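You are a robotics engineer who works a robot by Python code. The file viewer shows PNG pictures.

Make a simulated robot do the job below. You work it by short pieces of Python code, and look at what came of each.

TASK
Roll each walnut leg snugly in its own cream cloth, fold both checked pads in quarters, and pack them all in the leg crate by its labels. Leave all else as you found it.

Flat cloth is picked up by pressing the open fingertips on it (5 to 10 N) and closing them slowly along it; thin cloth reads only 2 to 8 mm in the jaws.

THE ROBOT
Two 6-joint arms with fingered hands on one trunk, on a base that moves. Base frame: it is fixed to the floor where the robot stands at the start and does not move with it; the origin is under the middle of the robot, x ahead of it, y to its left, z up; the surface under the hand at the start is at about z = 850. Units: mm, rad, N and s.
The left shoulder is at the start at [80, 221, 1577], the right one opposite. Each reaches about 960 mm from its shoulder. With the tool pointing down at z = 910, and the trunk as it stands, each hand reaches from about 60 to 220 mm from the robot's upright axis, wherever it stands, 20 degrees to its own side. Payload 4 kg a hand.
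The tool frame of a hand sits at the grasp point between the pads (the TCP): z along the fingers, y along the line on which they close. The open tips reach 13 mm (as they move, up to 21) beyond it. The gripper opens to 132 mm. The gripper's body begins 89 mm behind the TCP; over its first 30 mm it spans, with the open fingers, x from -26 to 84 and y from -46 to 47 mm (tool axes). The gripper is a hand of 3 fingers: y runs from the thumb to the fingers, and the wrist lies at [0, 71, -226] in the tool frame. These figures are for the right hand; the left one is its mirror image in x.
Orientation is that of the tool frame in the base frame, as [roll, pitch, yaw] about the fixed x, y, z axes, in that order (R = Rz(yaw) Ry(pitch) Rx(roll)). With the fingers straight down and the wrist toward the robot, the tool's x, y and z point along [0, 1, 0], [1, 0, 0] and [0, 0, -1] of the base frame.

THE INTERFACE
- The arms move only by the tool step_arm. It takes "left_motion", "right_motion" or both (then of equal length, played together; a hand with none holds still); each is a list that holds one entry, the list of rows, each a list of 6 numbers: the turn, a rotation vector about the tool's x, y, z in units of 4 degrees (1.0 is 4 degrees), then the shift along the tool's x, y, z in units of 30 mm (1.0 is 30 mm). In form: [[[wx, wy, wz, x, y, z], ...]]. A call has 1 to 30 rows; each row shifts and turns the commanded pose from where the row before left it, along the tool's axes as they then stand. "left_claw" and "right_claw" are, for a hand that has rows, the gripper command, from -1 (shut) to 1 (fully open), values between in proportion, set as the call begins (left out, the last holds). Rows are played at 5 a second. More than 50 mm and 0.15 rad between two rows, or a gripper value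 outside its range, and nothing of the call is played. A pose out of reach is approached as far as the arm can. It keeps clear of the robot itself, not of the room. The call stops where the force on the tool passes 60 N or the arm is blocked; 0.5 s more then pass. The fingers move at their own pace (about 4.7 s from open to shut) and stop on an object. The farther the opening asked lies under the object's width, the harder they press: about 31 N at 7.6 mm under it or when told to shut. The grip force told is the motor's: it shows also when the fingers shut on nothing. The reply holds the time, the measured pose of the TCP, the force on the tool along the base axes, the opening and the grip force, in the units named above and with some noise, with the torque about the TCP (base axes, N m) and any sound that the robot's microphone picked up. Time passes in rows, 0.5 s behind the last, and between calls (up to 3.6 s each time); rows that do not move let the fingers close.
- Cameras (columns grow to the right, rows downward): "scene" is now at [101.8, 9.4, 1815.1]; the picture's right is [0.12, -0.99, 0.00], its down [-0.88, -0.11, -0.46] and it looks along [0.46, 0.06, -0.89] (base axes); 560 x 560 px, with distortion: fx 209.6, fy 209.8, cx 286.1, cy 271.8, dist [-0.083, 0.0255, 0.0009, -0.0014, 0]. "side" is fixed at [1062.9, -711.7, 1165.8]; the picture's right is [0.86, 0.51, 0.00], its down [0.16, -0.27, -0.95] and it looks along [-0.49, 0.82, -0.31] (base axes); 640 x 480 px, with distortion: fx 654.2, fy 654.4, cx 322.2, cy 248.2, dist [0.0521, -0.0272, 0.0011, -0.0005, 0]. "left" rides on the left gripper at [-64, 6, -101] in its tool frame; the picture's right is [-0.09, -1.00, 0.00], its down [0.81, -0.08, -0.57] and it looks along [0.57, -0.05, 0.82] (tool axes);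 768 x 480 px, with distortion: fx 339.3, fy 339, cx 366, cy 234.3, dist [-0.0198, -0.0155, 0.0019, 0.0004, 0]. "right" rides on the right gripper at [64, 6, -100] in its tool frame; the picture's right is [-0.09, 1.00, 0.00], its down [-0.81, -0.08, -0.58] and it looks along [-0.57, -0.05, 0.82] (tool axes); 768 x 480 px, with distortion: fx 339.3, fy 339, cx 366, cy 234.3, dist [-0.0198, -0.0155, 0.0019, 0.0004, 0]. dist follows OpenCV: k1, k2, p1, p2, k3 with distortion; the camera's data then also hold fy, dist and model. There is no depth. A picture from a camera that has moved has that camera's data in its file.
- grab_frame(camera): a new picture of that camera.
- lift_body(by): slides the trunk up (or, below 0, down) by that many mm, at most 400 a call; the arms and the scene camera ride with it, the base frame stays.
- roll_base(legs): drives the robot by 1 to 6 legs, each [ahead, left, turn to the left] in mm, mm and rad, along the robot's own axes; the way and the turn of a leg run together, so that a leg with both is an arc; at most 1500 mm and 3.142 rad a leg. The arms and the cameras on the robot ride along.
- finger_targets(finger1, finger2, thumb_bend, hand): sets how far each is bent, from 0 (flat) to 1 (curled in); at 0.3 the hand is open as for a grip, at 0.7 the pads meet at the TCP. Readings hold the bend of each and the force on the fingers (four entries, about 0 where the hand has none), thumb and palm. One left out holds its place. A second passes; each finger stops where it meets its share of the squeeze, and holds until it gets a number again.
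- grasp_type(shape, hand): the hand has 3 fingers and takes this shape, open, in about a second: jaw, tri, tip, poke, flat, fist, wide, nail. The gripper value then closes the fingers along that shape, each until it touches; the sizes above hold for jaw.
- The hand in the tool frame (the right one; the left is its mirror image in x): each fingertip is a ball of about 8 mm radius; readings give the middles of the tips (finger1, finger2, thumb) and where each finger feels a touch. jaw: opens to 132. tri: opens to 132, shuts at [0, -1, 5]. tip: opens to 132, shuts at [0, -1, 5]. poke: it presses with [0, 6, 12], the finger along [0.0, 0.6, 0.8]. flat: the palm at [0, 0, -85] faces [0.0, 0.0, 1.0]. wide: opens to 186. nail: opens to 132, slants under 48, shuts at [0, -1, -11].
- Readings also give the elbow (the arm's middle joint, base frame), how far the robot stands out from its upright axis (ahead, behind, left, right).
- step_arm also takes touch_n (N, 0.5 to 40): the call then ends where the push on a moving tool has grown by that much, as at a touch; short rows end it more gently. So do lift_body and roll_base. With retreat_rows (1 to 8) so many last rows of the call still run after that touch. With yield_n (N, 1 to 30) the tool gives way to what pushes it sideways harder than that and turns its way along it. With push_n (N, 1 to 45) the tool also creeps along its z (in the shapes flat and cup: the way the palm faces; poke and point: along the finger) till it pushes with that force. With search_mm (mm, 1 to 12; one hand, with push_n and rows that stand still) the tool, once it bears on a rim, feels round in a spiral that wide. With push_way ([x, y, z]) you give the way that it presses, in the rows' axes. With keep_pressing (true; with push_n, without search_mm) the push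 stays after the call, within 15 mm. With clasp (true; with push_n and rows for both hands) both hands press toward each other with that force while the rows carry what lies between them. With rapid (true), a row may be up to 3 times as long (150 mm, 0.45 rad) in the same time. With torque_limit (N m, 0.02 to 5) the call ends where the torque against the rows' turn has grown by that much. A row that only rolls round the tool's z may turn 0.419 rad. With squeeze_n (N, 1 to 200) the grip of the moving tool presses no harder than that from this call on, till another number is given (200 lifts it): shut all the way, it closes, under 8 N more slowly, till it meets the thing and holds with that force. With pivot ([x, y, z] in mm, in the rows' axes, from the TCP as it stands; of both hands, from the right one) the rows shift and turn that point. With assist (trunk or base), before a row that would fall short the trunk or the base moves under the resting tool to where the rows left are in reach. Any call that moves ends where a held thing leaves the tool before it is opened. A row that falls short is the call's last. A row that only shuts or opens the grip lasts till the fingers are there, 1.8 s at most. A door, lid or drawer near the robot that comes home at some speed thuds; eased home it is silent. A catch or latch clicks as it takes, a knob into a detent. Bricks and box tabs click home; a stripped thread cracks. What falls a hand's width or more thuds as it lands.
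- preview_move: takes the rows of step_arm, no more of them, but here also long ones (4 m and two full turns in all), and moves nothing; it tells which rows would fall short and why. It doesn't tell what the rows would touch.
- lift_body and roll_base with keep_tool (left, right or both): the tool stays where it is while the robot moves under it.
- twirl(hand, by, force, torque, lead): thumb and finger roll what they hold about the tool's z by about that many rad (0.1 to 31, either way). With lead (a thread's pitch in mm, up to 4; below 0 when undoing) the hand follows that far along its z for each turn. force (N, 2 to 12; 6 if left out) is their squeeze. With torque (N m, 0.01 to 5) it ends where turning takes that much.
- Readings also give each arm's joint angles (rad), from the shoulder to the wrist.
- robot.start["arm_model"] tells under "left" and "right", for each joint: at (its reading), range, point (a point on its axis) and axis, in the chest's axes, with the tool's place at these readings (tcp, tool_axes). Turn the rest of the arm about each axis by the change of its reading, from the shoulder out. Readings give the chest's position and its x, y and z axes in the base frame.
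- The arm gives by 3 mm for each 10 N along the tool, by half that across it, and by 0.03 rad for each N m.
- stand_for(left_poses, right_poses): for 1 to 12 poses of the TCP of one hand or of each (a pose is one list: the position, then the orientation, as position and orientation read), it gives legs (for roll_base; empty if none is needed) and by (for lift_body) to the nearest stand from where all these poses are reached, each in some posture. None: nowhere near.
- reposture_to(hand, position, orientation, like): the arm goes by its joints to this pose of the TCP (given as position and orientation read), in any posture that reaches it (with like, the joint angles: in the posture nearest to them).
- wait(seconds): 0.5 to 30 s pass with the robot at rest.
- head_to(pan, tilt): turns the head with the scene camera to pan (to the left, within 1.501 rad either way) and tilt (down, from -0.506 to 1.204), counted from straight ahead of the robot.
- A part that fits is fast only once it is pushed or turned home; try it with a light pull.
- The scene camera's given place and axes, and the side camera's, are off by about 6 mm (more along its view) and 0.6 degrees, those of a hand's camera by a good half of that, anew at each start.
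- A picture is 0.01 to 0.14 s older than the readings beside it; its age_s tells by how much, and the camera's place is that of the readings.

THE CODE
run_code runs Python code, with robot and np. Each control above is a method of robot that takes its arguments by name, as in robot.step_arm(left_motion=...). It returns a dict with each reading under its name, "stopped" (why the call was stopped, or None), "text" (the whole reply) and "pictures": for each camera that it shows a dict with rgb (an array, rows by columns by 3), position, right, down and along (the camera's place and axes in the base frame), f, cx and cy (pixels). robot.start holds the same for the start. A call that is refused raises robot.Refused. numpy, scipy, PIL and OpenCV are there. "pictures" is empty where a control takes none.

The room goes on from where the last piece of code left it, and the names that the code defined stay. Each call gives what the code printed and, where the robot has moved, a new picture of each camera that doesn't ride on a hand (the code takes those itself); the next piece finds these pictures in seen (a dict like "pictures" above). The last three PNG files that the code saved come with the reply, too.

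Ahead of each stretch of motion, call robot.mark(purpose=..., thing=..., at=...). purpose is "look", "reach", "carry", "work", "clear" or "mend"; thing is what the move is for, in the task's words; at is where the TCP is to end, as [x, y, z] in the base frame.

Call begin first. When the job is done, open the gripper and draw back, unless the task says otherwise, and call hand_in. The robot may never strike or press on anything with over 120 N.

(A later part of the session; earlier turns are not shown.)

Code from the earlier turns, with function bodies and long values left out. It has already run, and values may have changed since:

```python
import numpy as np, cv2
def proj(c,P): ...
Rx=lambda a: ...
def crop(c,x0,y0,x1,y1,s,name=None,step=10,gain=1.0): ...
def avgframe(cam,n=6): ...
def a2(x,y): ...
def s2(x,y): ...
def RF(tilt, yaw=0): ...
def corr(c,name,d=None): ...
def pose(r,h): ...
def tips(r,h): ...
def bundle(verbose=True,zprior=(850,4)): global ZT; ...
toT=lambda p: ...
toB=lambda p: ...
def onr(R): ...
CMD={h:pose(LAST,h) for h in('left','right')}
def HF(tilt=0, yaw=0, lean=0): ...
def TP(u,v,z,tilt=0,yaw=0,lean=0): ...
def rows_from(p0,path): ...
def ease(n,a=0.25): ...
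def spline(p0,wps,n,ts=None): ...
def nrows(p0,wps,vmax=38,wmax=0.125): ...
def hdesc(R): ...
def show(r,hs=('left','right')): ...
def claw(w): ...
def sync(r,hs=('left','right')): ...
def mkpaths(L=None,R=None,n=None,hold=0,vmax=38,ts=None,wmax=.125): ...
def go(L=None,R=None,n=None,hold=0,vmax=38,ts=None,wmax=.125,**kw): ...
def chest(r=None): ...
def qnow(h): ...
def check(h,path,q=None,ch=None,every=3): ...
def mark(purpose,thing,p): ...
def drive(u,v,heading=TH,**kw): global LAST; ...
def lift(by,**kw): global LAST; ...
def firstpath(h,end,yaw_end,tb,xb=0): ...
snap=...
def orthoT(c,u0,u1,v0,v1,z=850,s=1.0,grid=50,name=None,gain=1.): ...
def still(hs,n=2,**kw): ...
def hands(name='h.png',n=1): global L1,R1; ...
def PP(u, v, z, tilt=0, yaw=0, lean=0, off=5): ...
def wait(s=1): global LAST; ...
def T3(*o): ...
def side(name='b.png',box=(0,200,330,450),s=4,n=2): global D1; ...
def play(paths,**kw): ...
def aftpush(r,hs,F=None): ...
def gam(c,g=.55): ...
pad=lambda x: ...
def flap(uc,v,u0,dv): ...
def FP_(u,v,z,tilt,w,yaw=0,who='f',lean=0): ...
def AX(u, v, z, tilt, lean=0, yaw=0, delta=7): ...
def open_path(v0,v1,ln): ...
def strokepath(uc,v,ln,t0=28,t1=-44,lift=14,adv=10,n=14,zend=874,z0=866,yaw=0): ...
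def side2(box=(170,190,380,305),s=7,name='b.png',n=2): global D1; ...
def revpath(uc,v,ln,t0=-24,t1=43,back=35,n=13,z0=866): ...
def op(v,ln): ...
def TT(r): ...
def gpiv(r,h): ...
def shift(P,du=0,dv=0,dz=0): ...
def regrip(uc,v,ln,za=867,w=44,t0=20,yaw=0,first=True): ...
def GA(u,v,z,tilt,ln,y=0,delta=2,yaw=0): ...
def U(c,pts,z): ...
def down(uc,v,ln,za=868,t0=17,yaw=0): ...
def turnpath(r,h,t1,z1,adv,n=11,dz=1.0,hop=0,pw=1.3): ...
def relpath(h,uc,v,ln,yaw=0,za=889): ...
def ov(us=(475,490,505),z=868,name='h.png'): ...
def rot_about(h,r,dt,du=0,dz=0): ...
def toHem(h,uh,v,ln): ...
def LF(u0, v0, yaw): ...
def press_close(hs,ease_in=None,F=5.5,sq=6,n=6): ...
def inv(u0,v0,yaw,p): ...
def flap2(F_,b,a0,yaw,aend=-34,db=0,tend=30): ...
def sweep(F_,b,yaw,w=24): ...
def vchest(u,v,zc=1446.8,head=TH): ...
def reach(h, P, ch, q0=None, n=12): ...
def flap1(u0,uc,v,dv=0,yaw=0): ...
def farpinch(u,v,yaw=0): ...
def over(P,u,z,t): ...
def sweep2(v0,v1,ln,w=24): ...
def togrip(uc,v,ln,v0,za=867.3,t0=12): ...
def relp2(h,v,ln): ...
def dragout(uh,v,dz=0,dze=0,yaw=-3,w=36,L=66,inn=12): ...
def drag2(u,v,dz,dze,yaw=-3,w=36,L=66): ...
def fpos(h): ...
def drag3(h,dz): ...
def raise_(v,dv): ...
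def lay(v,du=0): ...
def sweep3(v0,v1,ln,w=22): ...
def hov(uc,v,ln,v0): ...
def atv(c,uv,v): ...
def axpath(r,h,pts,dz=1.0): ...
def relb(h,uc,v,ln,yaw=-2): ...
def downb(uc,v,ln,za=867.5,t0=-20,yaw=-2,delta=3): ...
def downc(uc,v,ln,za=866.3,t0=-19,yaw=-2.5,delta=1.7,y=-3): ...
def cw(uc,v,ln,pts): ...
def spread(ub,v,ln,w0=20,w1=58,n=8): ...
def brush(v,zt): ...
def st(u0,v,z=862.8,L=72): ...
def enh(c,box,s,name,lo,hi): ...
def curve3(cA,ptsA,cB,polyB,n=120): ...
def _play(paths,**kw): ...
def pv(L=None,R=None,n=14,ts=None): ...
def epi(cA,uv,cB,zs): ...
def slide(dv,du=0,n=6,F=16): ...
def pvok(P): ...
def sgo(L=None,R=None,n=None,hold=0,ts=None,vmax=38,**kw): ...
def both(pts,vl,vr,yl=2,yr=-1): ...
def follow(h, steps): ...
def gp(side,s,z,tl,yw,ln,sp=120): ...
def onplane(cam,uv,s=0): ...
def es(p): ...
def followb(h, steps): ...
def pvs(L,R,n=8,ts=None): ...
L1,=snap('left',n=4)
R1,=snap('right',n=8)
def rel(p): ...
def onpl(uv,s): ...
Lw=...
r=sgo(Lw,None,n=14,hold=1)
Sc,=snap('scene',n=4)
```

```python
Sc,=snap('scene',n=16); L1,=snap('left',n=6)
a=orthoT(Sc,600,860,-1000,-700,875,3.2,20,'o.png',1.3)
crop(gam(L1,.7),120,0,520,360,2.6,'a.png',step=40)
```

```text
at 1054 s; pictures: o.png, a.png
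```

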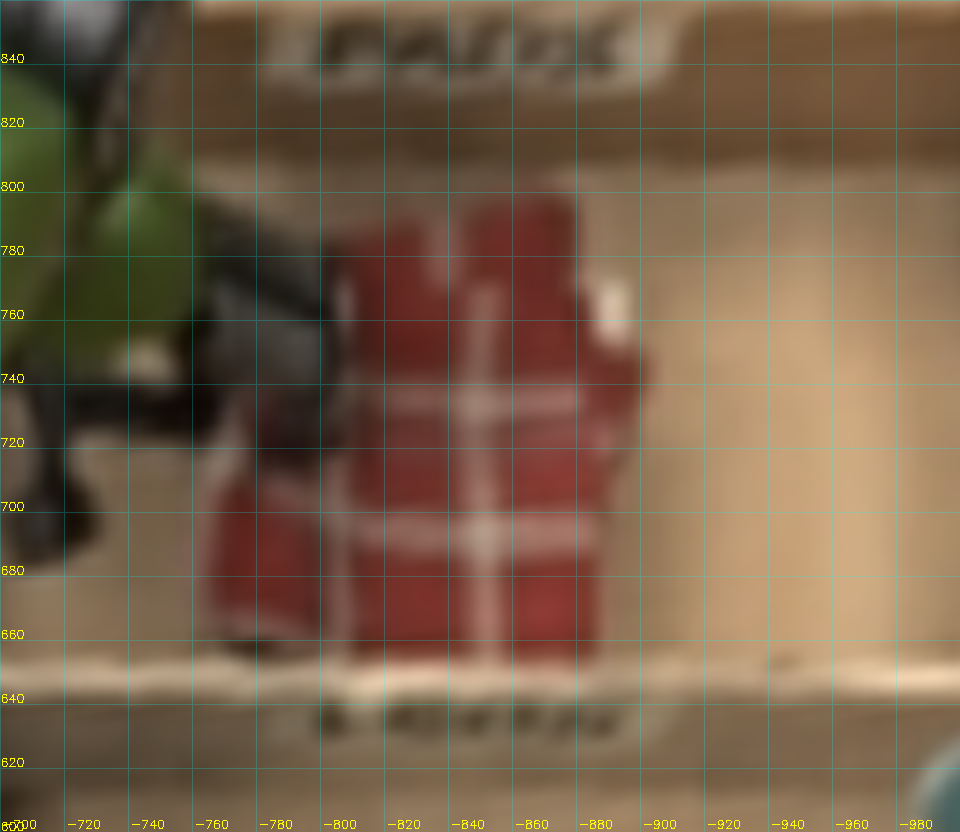

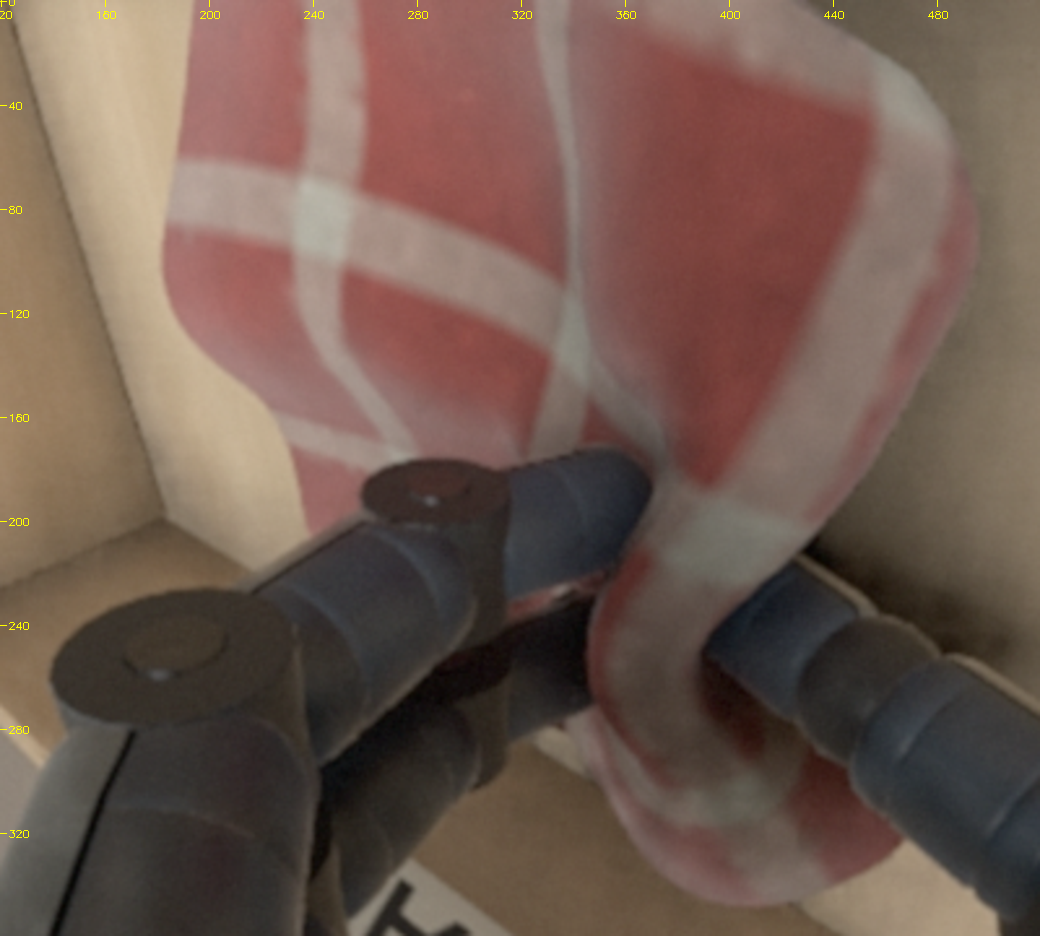

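```python
Lw=[PP(721,-778,888,-37,88,-4),PP(721,-762,898,-33,88,-4),PP(721,-752,935,-22,86,-6),TP(722,-745,1005,-12,80,-12)]
mark('clear','red checked pad',Lw[-1])
r=sgo(Lw,None,n=14,ts=[0,1.3,2.3,3.3,4.6],lw=42,hold=1); TT(r)
hands('h.png',4)
a=orthoT(L1,600,860,-1000,-700,872,3.2,20,'o.png',1.3)
```

```text
t 1057.1 stopped None
  left [ 721.5 -746.9 1004.9] tilt,yaw,lean [-11.9  80.1 -12. ] err [-0.5 -1.9 -0.1] F [-0.7  0.2 -0.6] w 42.1 g 0.0 ff [0.1, 0.0, 0.0, 0.0, 0.0, 0.1]
   ["left joints allow a turn about the tool's z of: [1.745, -0.175]"]
   tips left [[704.9, -774.0, 1003.6], [727.6, -777.4, 1008.4], [728.4, -718.8, 995.0]] gap 59.2
   tips right [[519.8, -1014.3, 1084.3], [535.7, -997.8, 1087.1], [541.8, -1019.2, 1089.7]] gap 19.1
at 1057 s; pictures: scene, side, h.png, o.png
```

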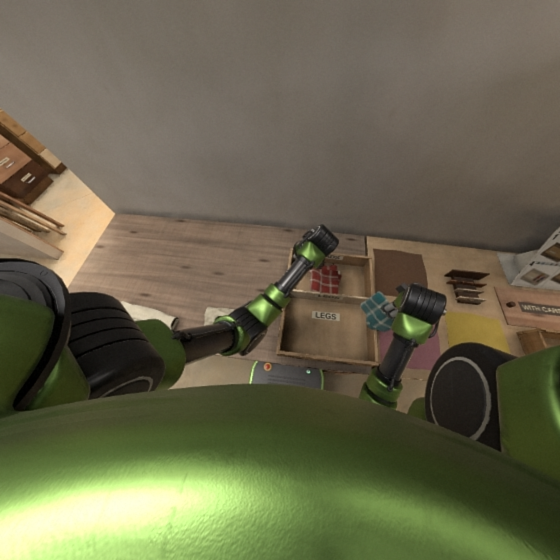

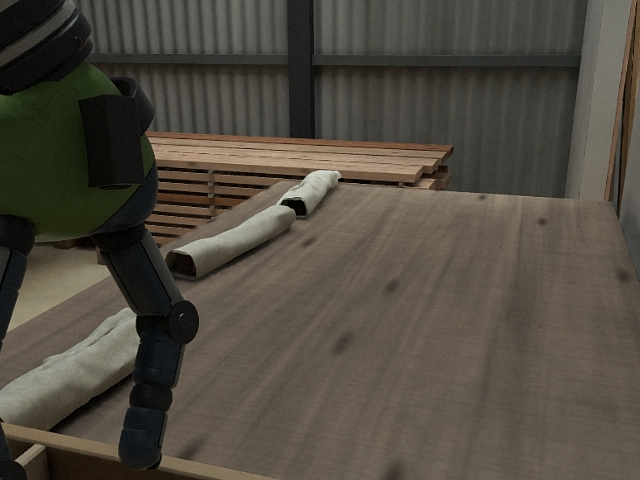

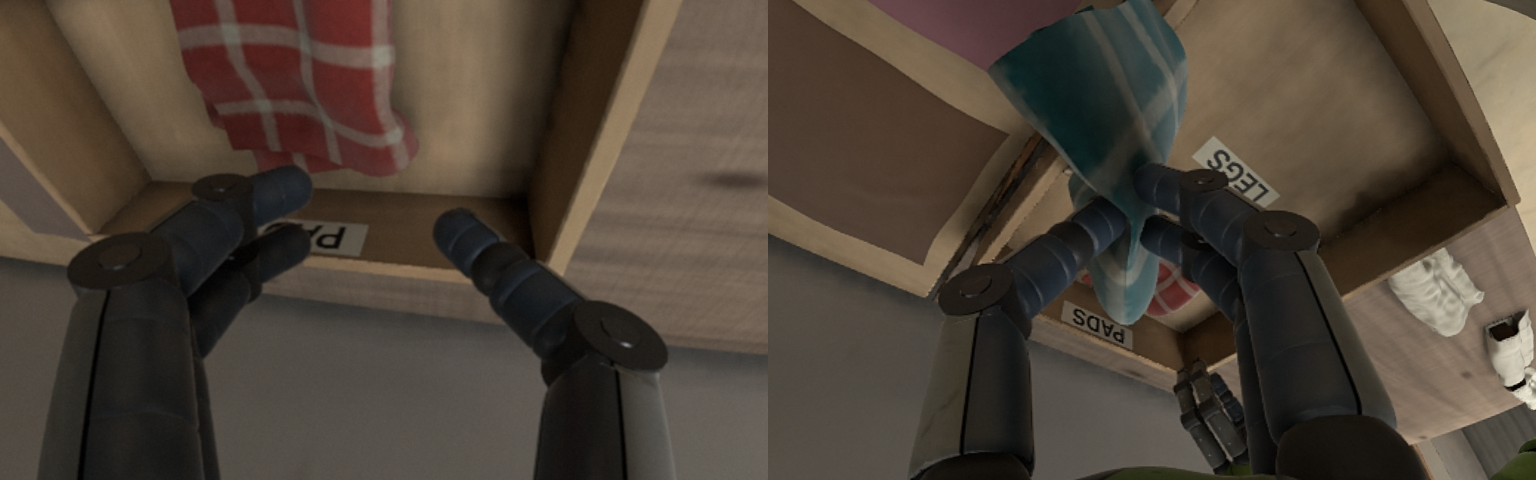

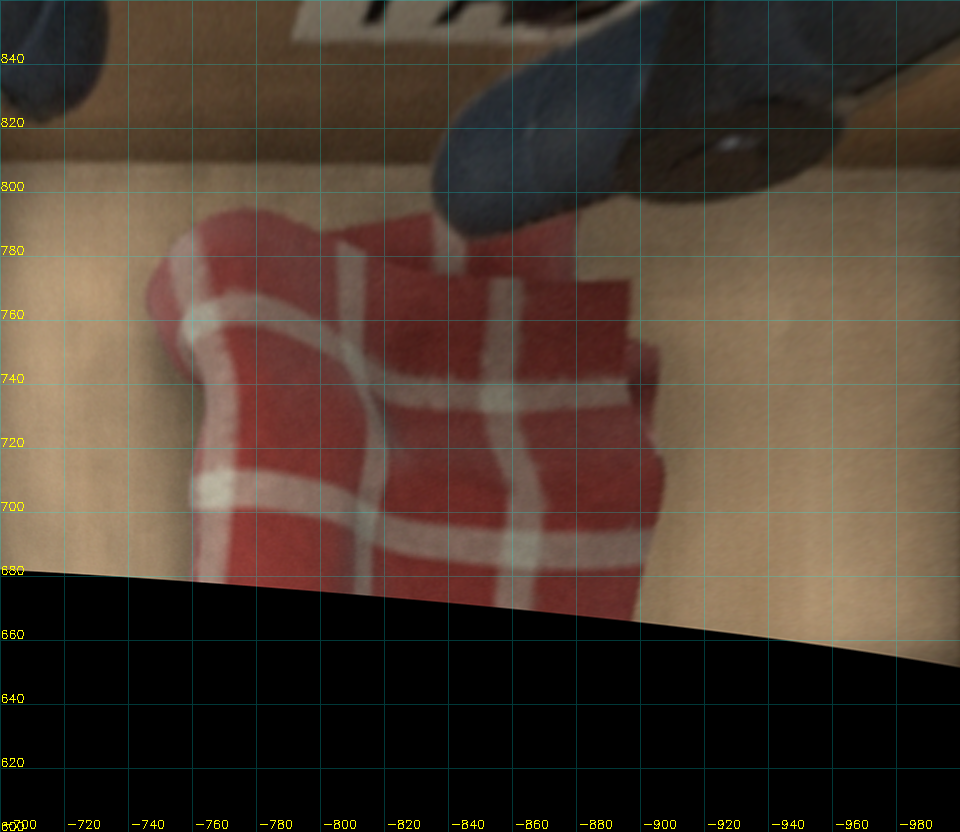

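```python
La=L1
Lw=[TP(715,-715,1015,-6,50,-12),TP(700,-680,1020,0,8,-12)]
mark('clear','red checked pad',Lw[-1])
r=sgo(Lw,None,n=12,hold=1); TT(r)
hands('h.png',6)
Sc,=snap('scene',n=12)
a=orthoT(L1,600,860,-1000,-700,872,3.2,20,'o.png',1.3)
crop(Sc,295,245,365,305,14,'a.png',step=10,gain=1.3)
```

```text
t 1060.0 stopped None
  left [ 700.1 -682.2 1020.4] tilt,yaw,lean [ -0.2   8.1 -11.9] err [ 0.1 -2.2  0.4] F [-0.2 -0.9 -0.7] w 42.1 g 0.0 ff [0.1, 0.0, 0.1, 0.0, 0.0, 0.1]
   ["left joints allow a turn about the tool's z of: [0.349, -1.222]"]
   tips left [[669.7, -676.0, 1013.3], [673.4, -698.5, 1018.2], [730.2, -678.7, 1016.3]] gap 59.2
   tips right [[519.8, -1013.9, 1084.4], [535.7, -997.4, 1087.2], [541.8, -1018.8, 1089.8]] gap 19.1
at 1060 s; pictures: scene, side, h.png, o.png, a.png
```

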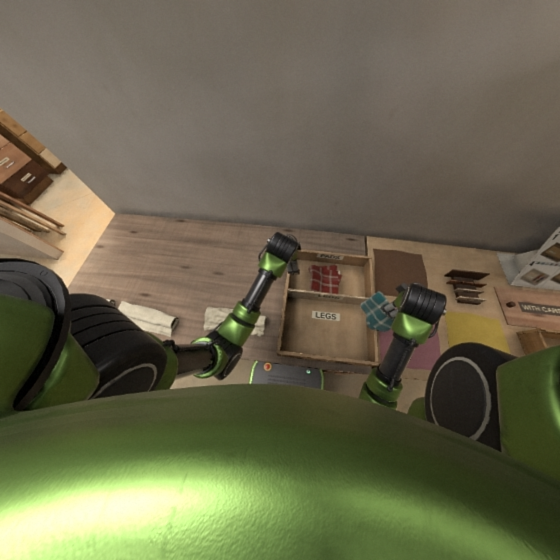

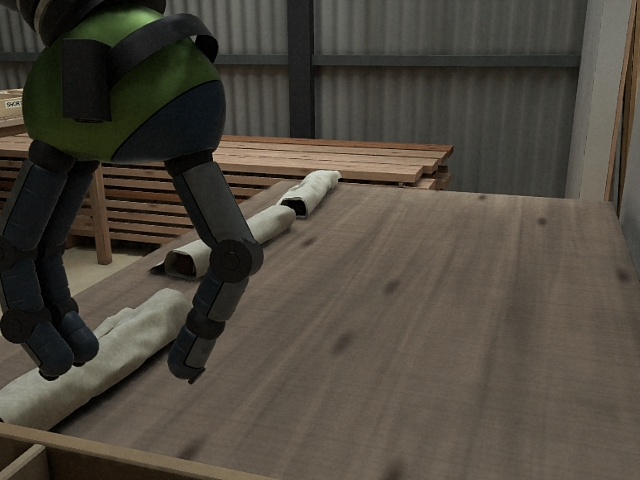

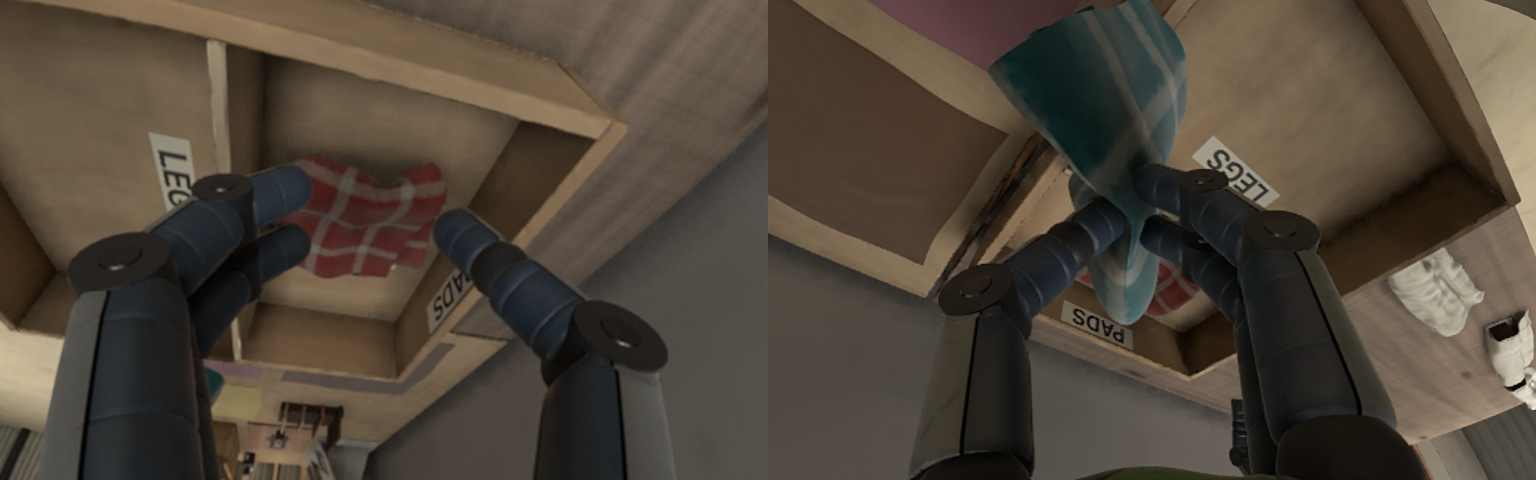

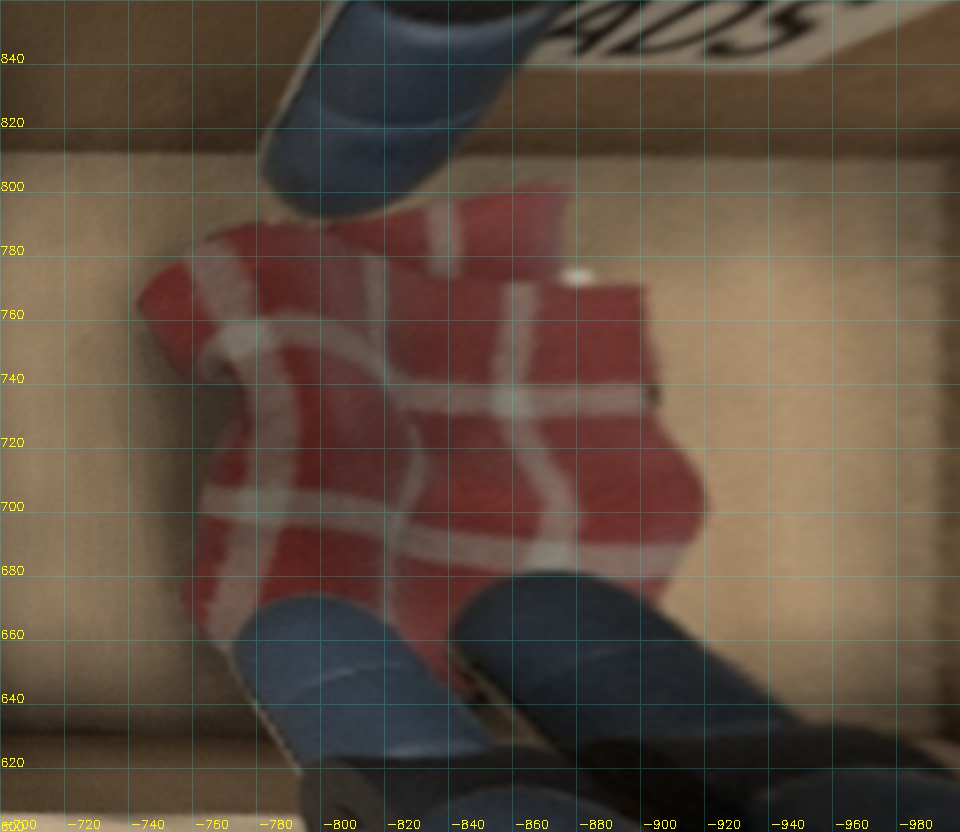

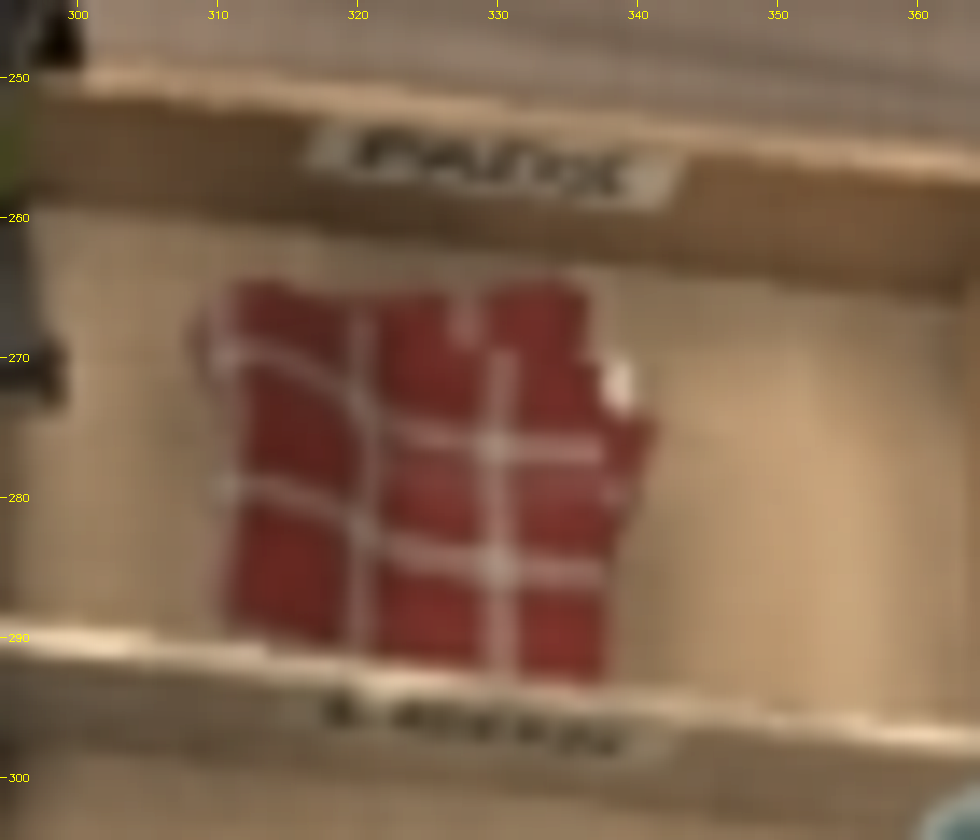

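```python
def tz(ca,pa,cb,pb,z=872):
    ua=proj(ca,np.array([toB([pa[0],pa[1],z])]))[0]; ub=proj(cb,np.array([toB([pb[0],pb[1],z])]))[0]
    return T3((ca,tuple(ua)),(cb,tuple(ub)))
for nm,a_,b_ in[('spine far',(760,-762),(754,-777)),('spine near',(707,-767),(701,-783)),('mid far',(750,-810),(747,-818)),('mid near',(695,-814),(693,-824)),('hem far',(735,-856),(734,-860)),('hem near',(688,-863),(685,-872)),('corner',(772,-897),(770,-902)),('ridge',(710,-908),(703,-922)),('inner corner',(793,-881),(801,-880))]:
    print(nm,tz(La,a_,L1,b_))
crop(gam(L1,.7),270,130,470,300,5,'a.png',step=20)
crop(gam(La,.7),160,0,440,200,3.6,'b.png',step=20)
```

```text
spine far (array([ 745.7, -757.1,  897.8]), array([0., 0.]))
spine near (array([ 698.6, -761.2,  899.5]), array([0., 0.]))
mid far (array([ 742.6, -804. ,  886.7]), array([0.1, 0.1]))
mid near (array([ 691.4, -807. ,  889. ]), array([0.7, 0.7]))
hem far (array([ 732.1, -851.6,  879.2]), array([0.2, 0.2]))
hem near (array([ 684.5, -852. ,  888.8]), array([0.2, 0.2]))
corner (array([ 766.1, -889. ,  881.8]), array([0.1, 0.1]))
ridge (array([ 700.6, -883.2,  900. ]), array([0.4, 0.4]))
inner corner (array([ 804.8, -892.3,  859.6]), array([2.6, 2.6]))
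at 1060 s; pictures: a.png, b.png
```

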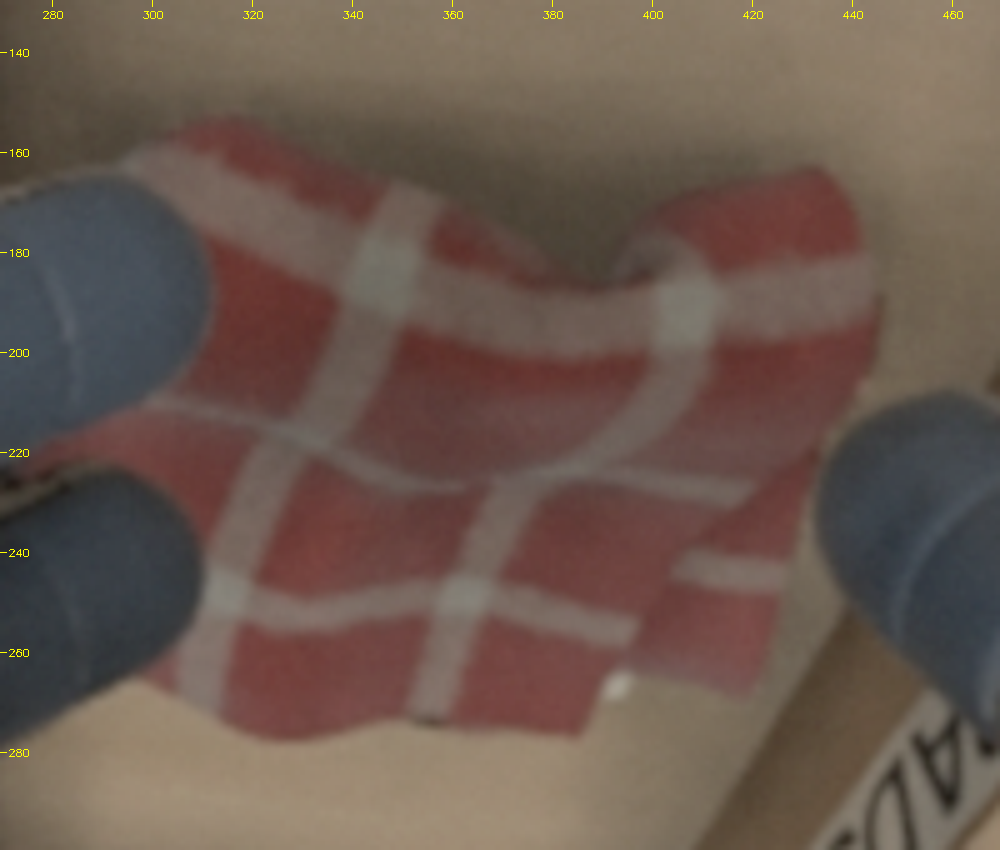

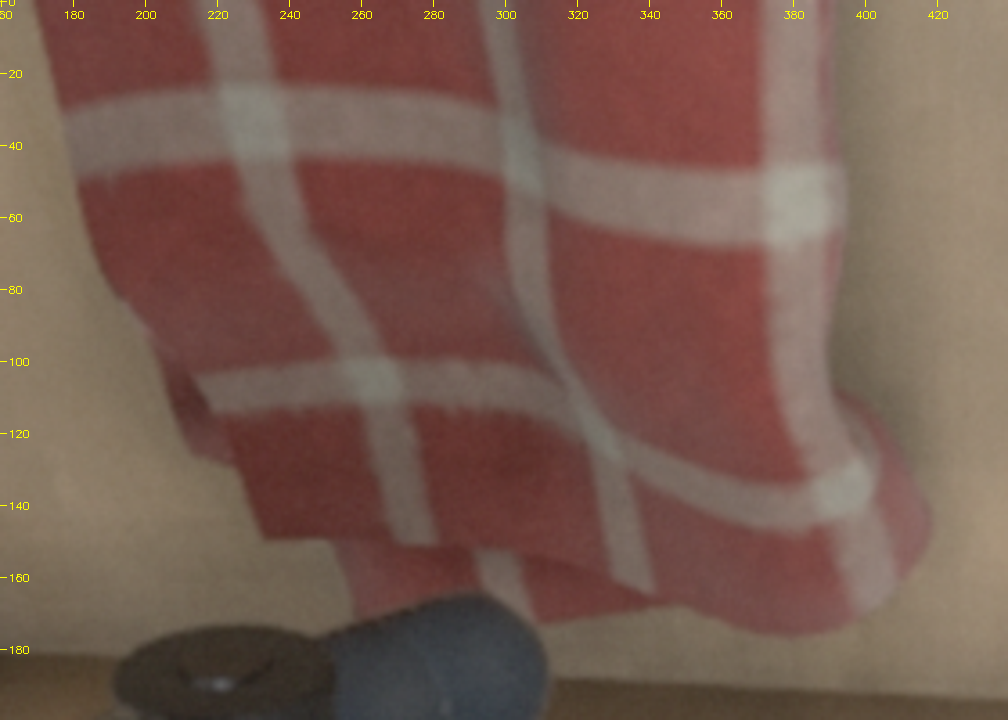

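```python
Lw=[TP(708,-790,1000,-2,0,-4),TP(712,-855,950,-3,0,0),TP(712,-860,915,-3,0,0)]
print(pvs(Lw+[TP(712,-860,880,-3,0,0)],None,12))
mark('work','red checked pad',Lw[-1])
r=sgo(Lw,None,n=12,lw=4); TT(r)
hands('h.png',4)
```

```text
every row is in reach
t 1062.8 stopped None
  left [ 712.  -862.2  915. ] tilt,yaw,lean [-2.9 -0.1  0.3] err [ 0.  -2.2  0. ] F [ 0.7 -0.9  0. ] w 4.7 g 0.1 ff [0.0, 0.0, 0.1, 0.1, 0.0, 0.1]
   ["left joints allow a turn about the tool's z of: [0.524, -1.222]"]
   tips left [[702.0, -849.9, 910.4], [701.7, -873.8, 911.2], [722.6, -862.3, 910.4]] gap 20.8
   tips right [[519.6, -1014.6, 1084.2], [535.6, -998.1, 1087.0], [541.6, -1019.4, 1089.5]] gap 19.1
at 1063 s; pictures: scene, side, h.png
```

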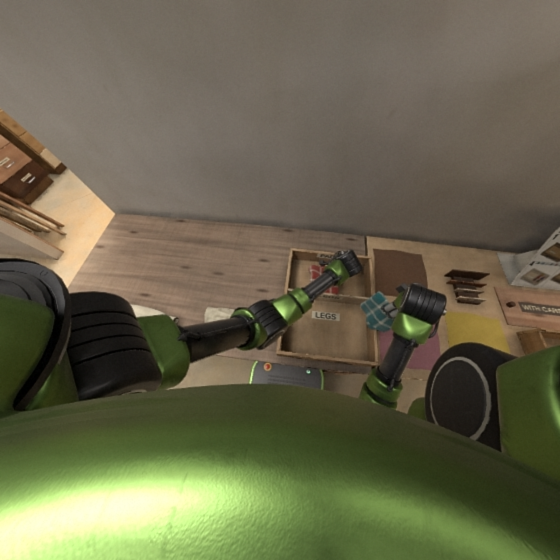

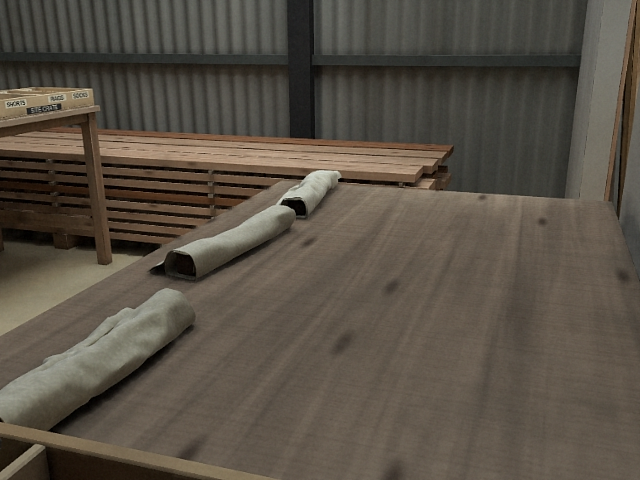

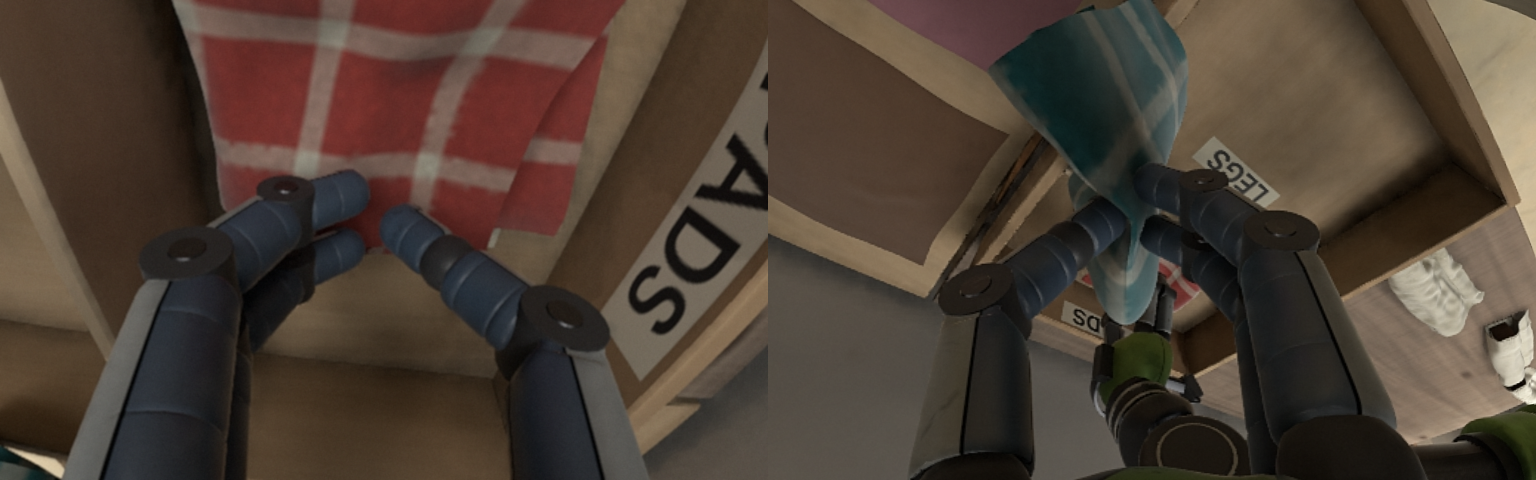

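```python
mark('work','red checked pad',TP(713,-858,886,-3,0,0))
r=sgo(TP(713,-858,884,-3,0,0),None,n=6,touch_n=3.5); TT(r)
hands('h.png',4)
Sc,=snap('scene',n=8)
crop(Sc,295,245,365,305,14,'a.png',step=10,gain=1.3)
```

```text
t 1064.9 stopped stopped in row 6 (left hand): the force on the tool changed by as much as was asked; the commanded pose now lies on the row's line, as far along as the tool got
  left [ 712.5 -860.9  890.2] tilt,yaw,lean [-2.9 -0.1  0.2] err [-0.5 -2.9  6.2] F [-0.7 -0.3  2.7] w 3.4 g 0.1 ff [0.1, 0.0, 0.1, 0.0, 0.0, 0.0]
   ["left joints allow a turn about the tool's z of: [0.524, -0.873]"]
   tips left [[702.4, -848.5, 885.6], [703.1, -872.9, 885.7], [723.0, -861.0, 885.6]] gap 20.2
   tips right [[519.8, -1014.5, 1084.2], [535.8, -998.1, 1087.0], [541.8, -1019.4, 1089.5]] gap 19.1
at 1065 s; pictures: scene, side, h.png, a.png
```

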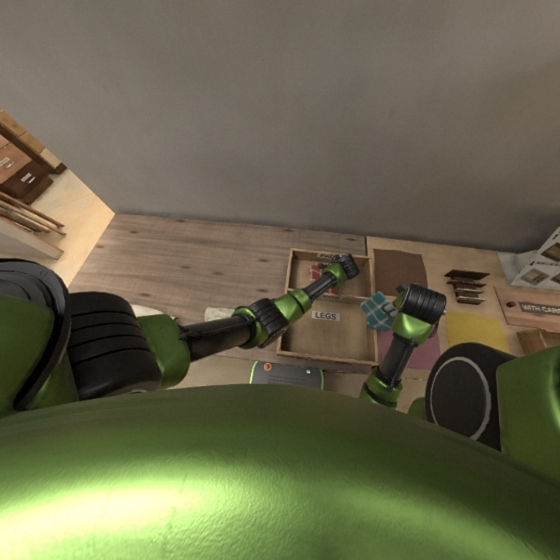

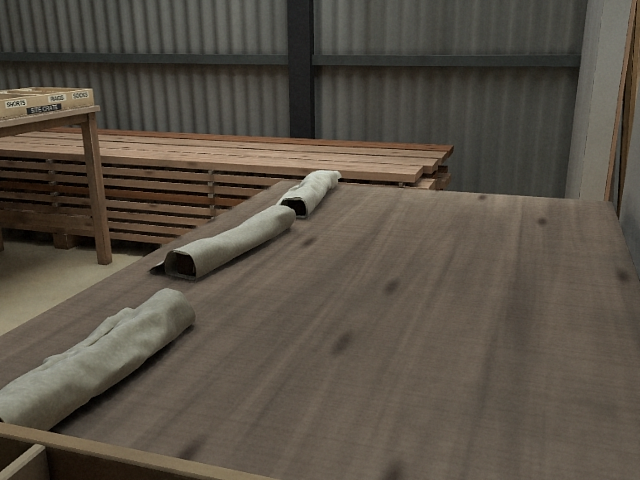

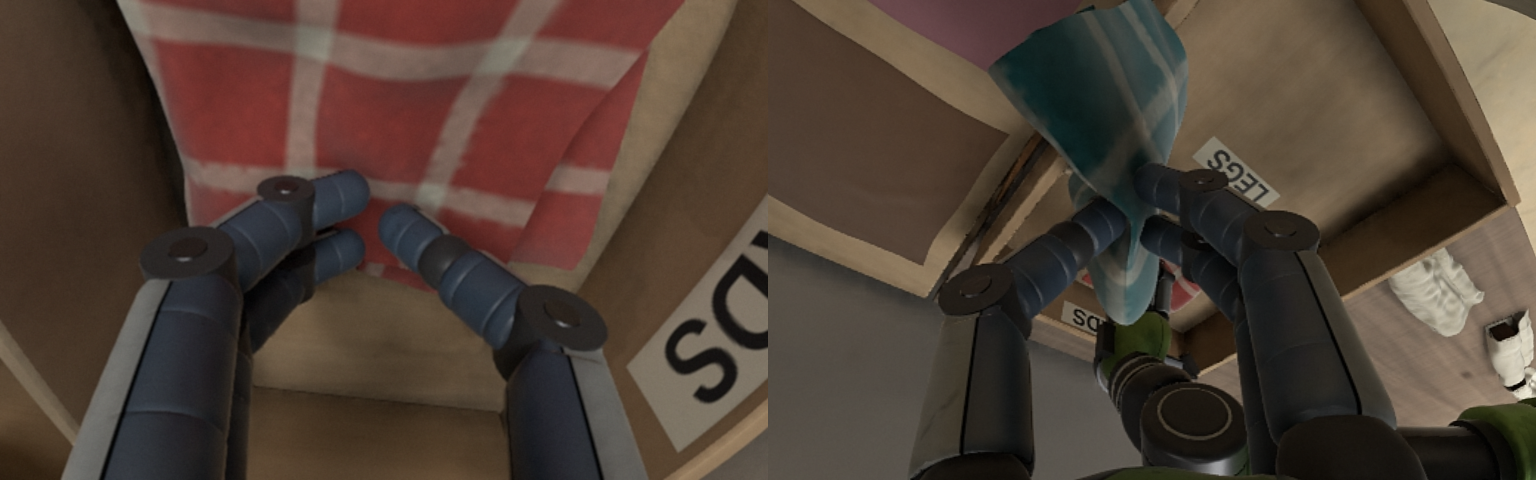

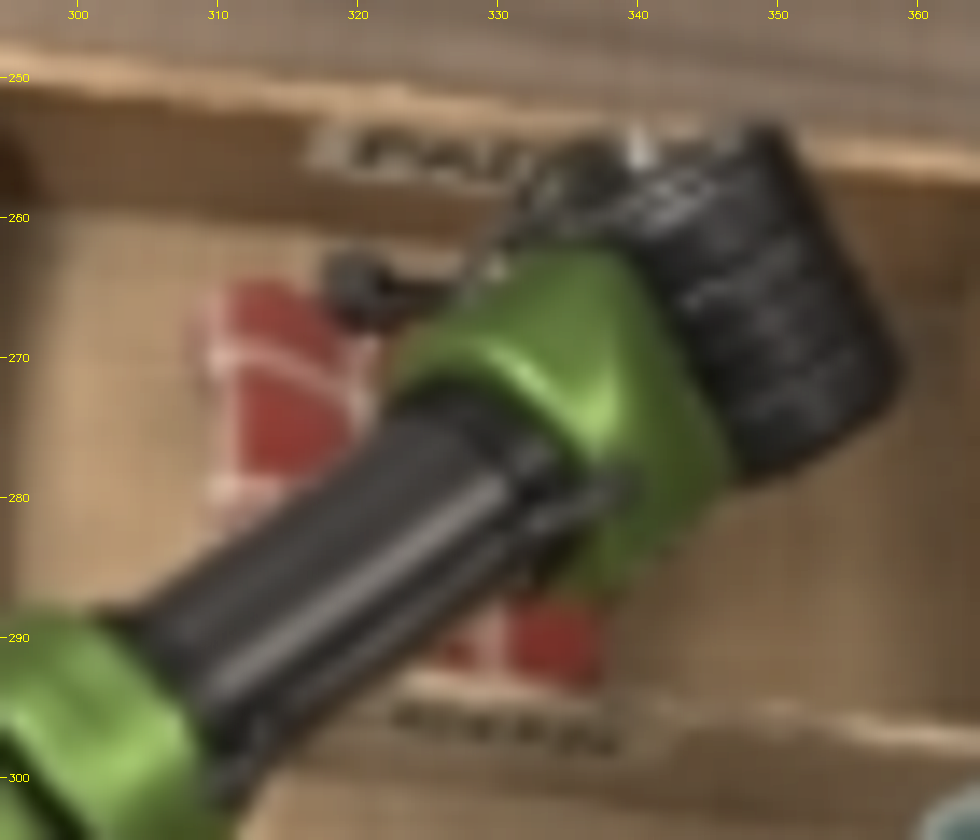

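```python
sync(r,('left',)); p0=(CMD['left'][0]+np.array([0,0,-0.8]),HF(-3,0,0))
path=[shift(p0,6*k,0,0) for k in(.2,.5,.8,1,1)]
mark('work','red checked pad',path[-1])
r=play({'left':path},push_n=2.5,lw=24); aftpush(r,['left'],2.5); TT(r)
Lw=[shift(CMD['left'],0,4,35),TP(712,-810,975,-1,2,-3),TP(690,-680,1010,0,6,-8),TP(660,-540,1010,0,10,-10)]
Rw=[CMD['right'],shift(CMD['right'],5,-5,2),TP(600,-1050,1098,0,-65,8),TP(700,-1075,1095,-4,-85,10)]
print(pvs(Lw,Rw,16,ts=[0,1,2,3.3,4.6]))
mark('clear','red checked pad',Lw[-1])
r=sgo(Lw,Rw,n=17,ts=[0,1,2,3.3,4.6],hold=1,lw=40)
hands('h.png',8)
crop(gam(R1,.75),430,0,730,220,3.4,'a.png',step=20)
Sc,=snap('scene',n=8)
crop(Sc,295,245,365,305,14,'b.png',step=10,gain=1.3)
```

```text
t 1066.5 stopped None
  left [ 718.  -860.2  889.4] tilt,yaw,lean [-2.9 -0.1  0.2] err [-0.4  0.7 -0. ] F [-0.4 -0.6  2.2] w 16.1 g 2.8 ff [0.0, 0.0, 0.0, 0.0, 0.0, 0.0]
   ["left joints allow a turn about the tool's z of: [0.524, -0.873]"]
   tips left [[705.7, -848.4, 885.6], [704.5, -872.3, 887.6], [730.6, -861.2, 887.1]] gap 25.4
   tips right [[519.5, -1014.6, 1084.4], [535.5, -998.1, 1087.2], [541.5, -1019.4, 1089.8]] gap 19.1
every row is in reach
t 1070.7 stopped None
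  left [ 660.1 -539.5 1009.9] tilt,yaw,lean [-0.2  9.8 -9.9] err [ 0.1  0.5 -0.1] F [ 0.  -0.8 -0.6] w 39.8 g 0.1 ff [0.1, 0.0, 0.0, 0.1, 0.1, 0.1]
  right [  699.8 -1077.1  1094.3] tilt,yaw,lean [ -4.2 -85.2  10.1] err [-0.2 -2.1 -0.7] F [ 0.6 -0.5  0.8] w 0.0 g 13.7 ff [0.1, 0.0, 0.0, 0.1, 0.0, 0.0]
   ["left joints allow a turn about the tool's z of: [0.175, -1.396]", "right joints allow a turn about the tool's z of: [0.349, -0.873]"]
at 1072 s; pictures: scene, side, h.png, a.png, b.png
```

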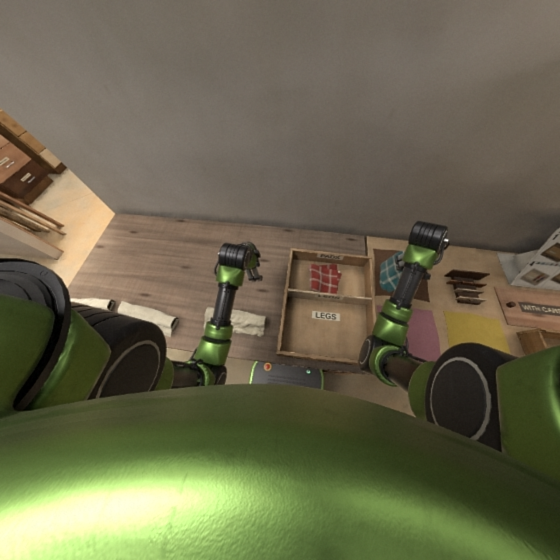

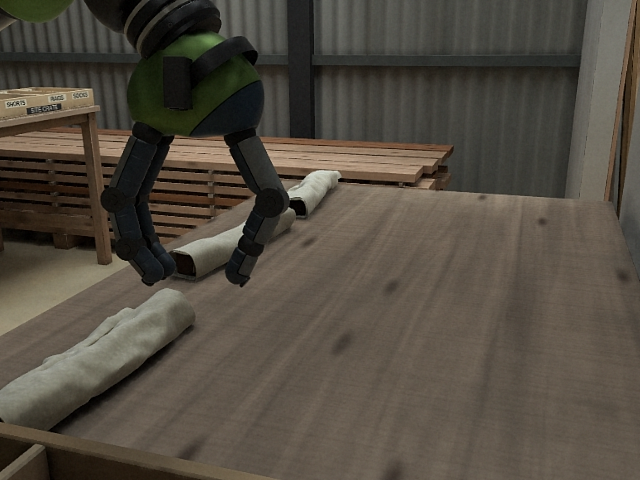

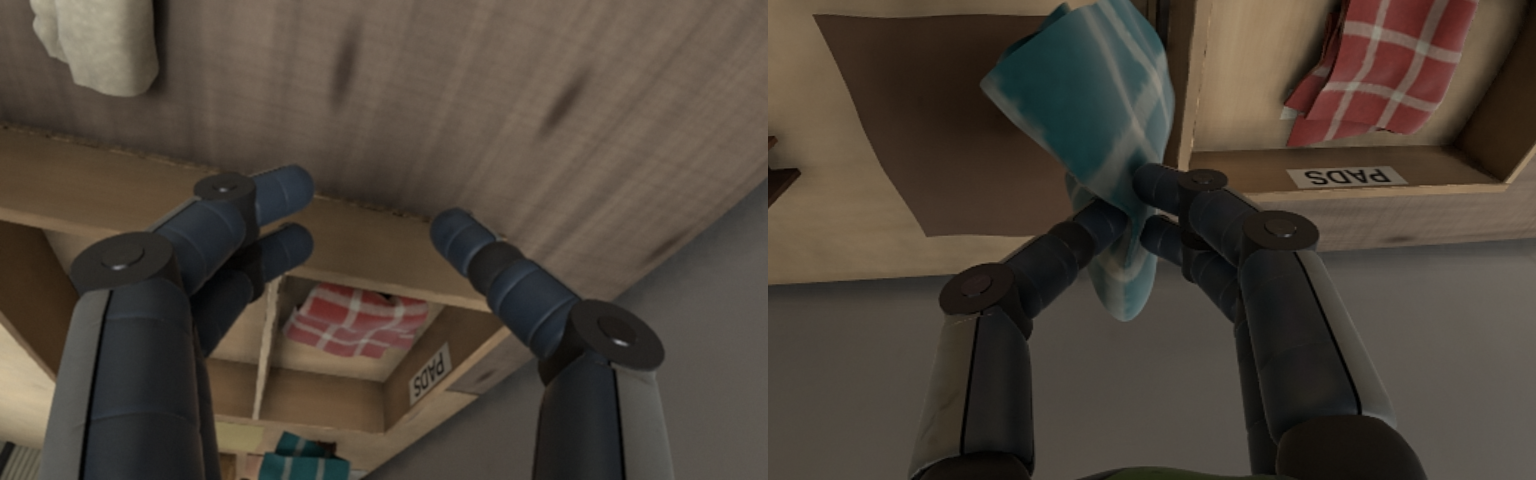

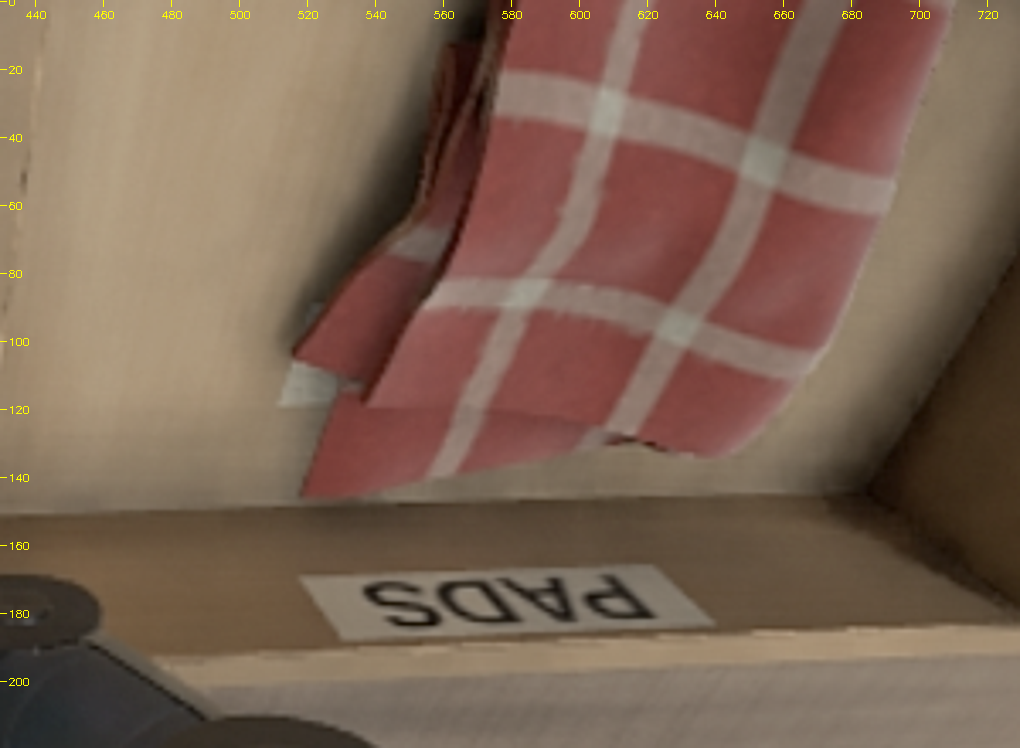

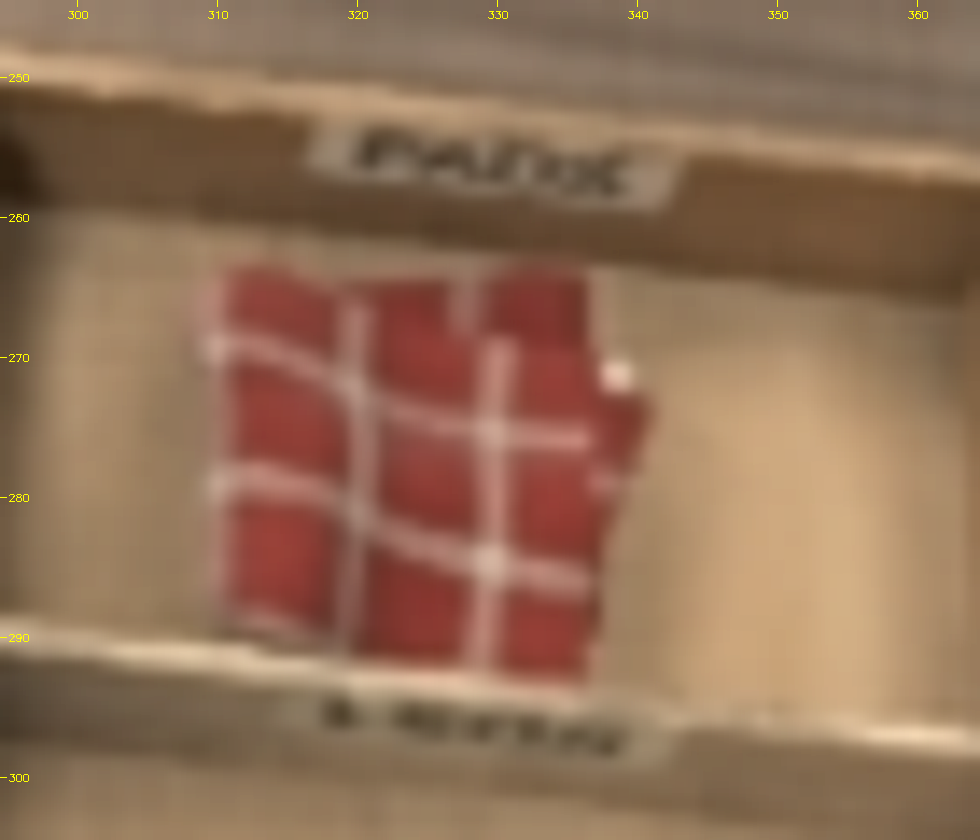

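```python
R1,=snap('right',n=20)
crop(gam(R1,.6),495,0,615,150,7,'a.png',step=10)
print(toT(R1['position']).round())
for nm,uv in[('c3',(515,104)),('a',(548,68)),('b',(562,40)),('c',(574,15)),('sl0',(562,12)),('sl1',(552,62)),('top c',(537,118)),('inner c',(518,146)),('top0',(580,0))]:
    print(nm,[U(R1,[uv],z)[0] for z in(860,872,885)])
print(T3((R1,(515,104)),(Sc,(341.3,273.5))))
```

```text
[  613. -1087.  1189.]
c3 [[763.3, -902.0, 860.0], [757.8, -908.8, 872.0], [751.8, -916.1, 885.0]]
a [[727.2, -879.6, 860.0], [723.0, -887.1, 872.0], [718.4, -895.3, 885.0]]
b [[701.7, -875.3, 860.0], [698.5, -883.0, 872.0], [695.0, -891.4, 885.0]]
c [[680.8, -872.1, 860.0], [678.3, -879.9, 872.0], [675.6, -888.4, 885.0]]
sl0 [[678.7, -884.5, 860.0], [676.2, -891.9, 872.0], [673.6, -899.8, 885.0]]
sl1 [[721.5, -877.6, 860.0], [717.5, -885.2, 872.0], [713.2, -893.5, 885.0]]
top c [[779.6, -872.0, 860.0], [773.5, -879.8, 872.0], [766.9, -888.3, 885.0]]
inner c [[813.5, -882.5, 860.0], [806.2, -889.9, 872.0], [798.2, -898.0, 885.0]]
top0 [[668.9, -871.3, 860.0], [666.8, -879.2, 872.0], [664.6, -887.7, 885.0]]
(array([ 760.7, -905.5,  866.3]), array([0.3, 0.3]))
at 1072 s; pictures: a.png
```

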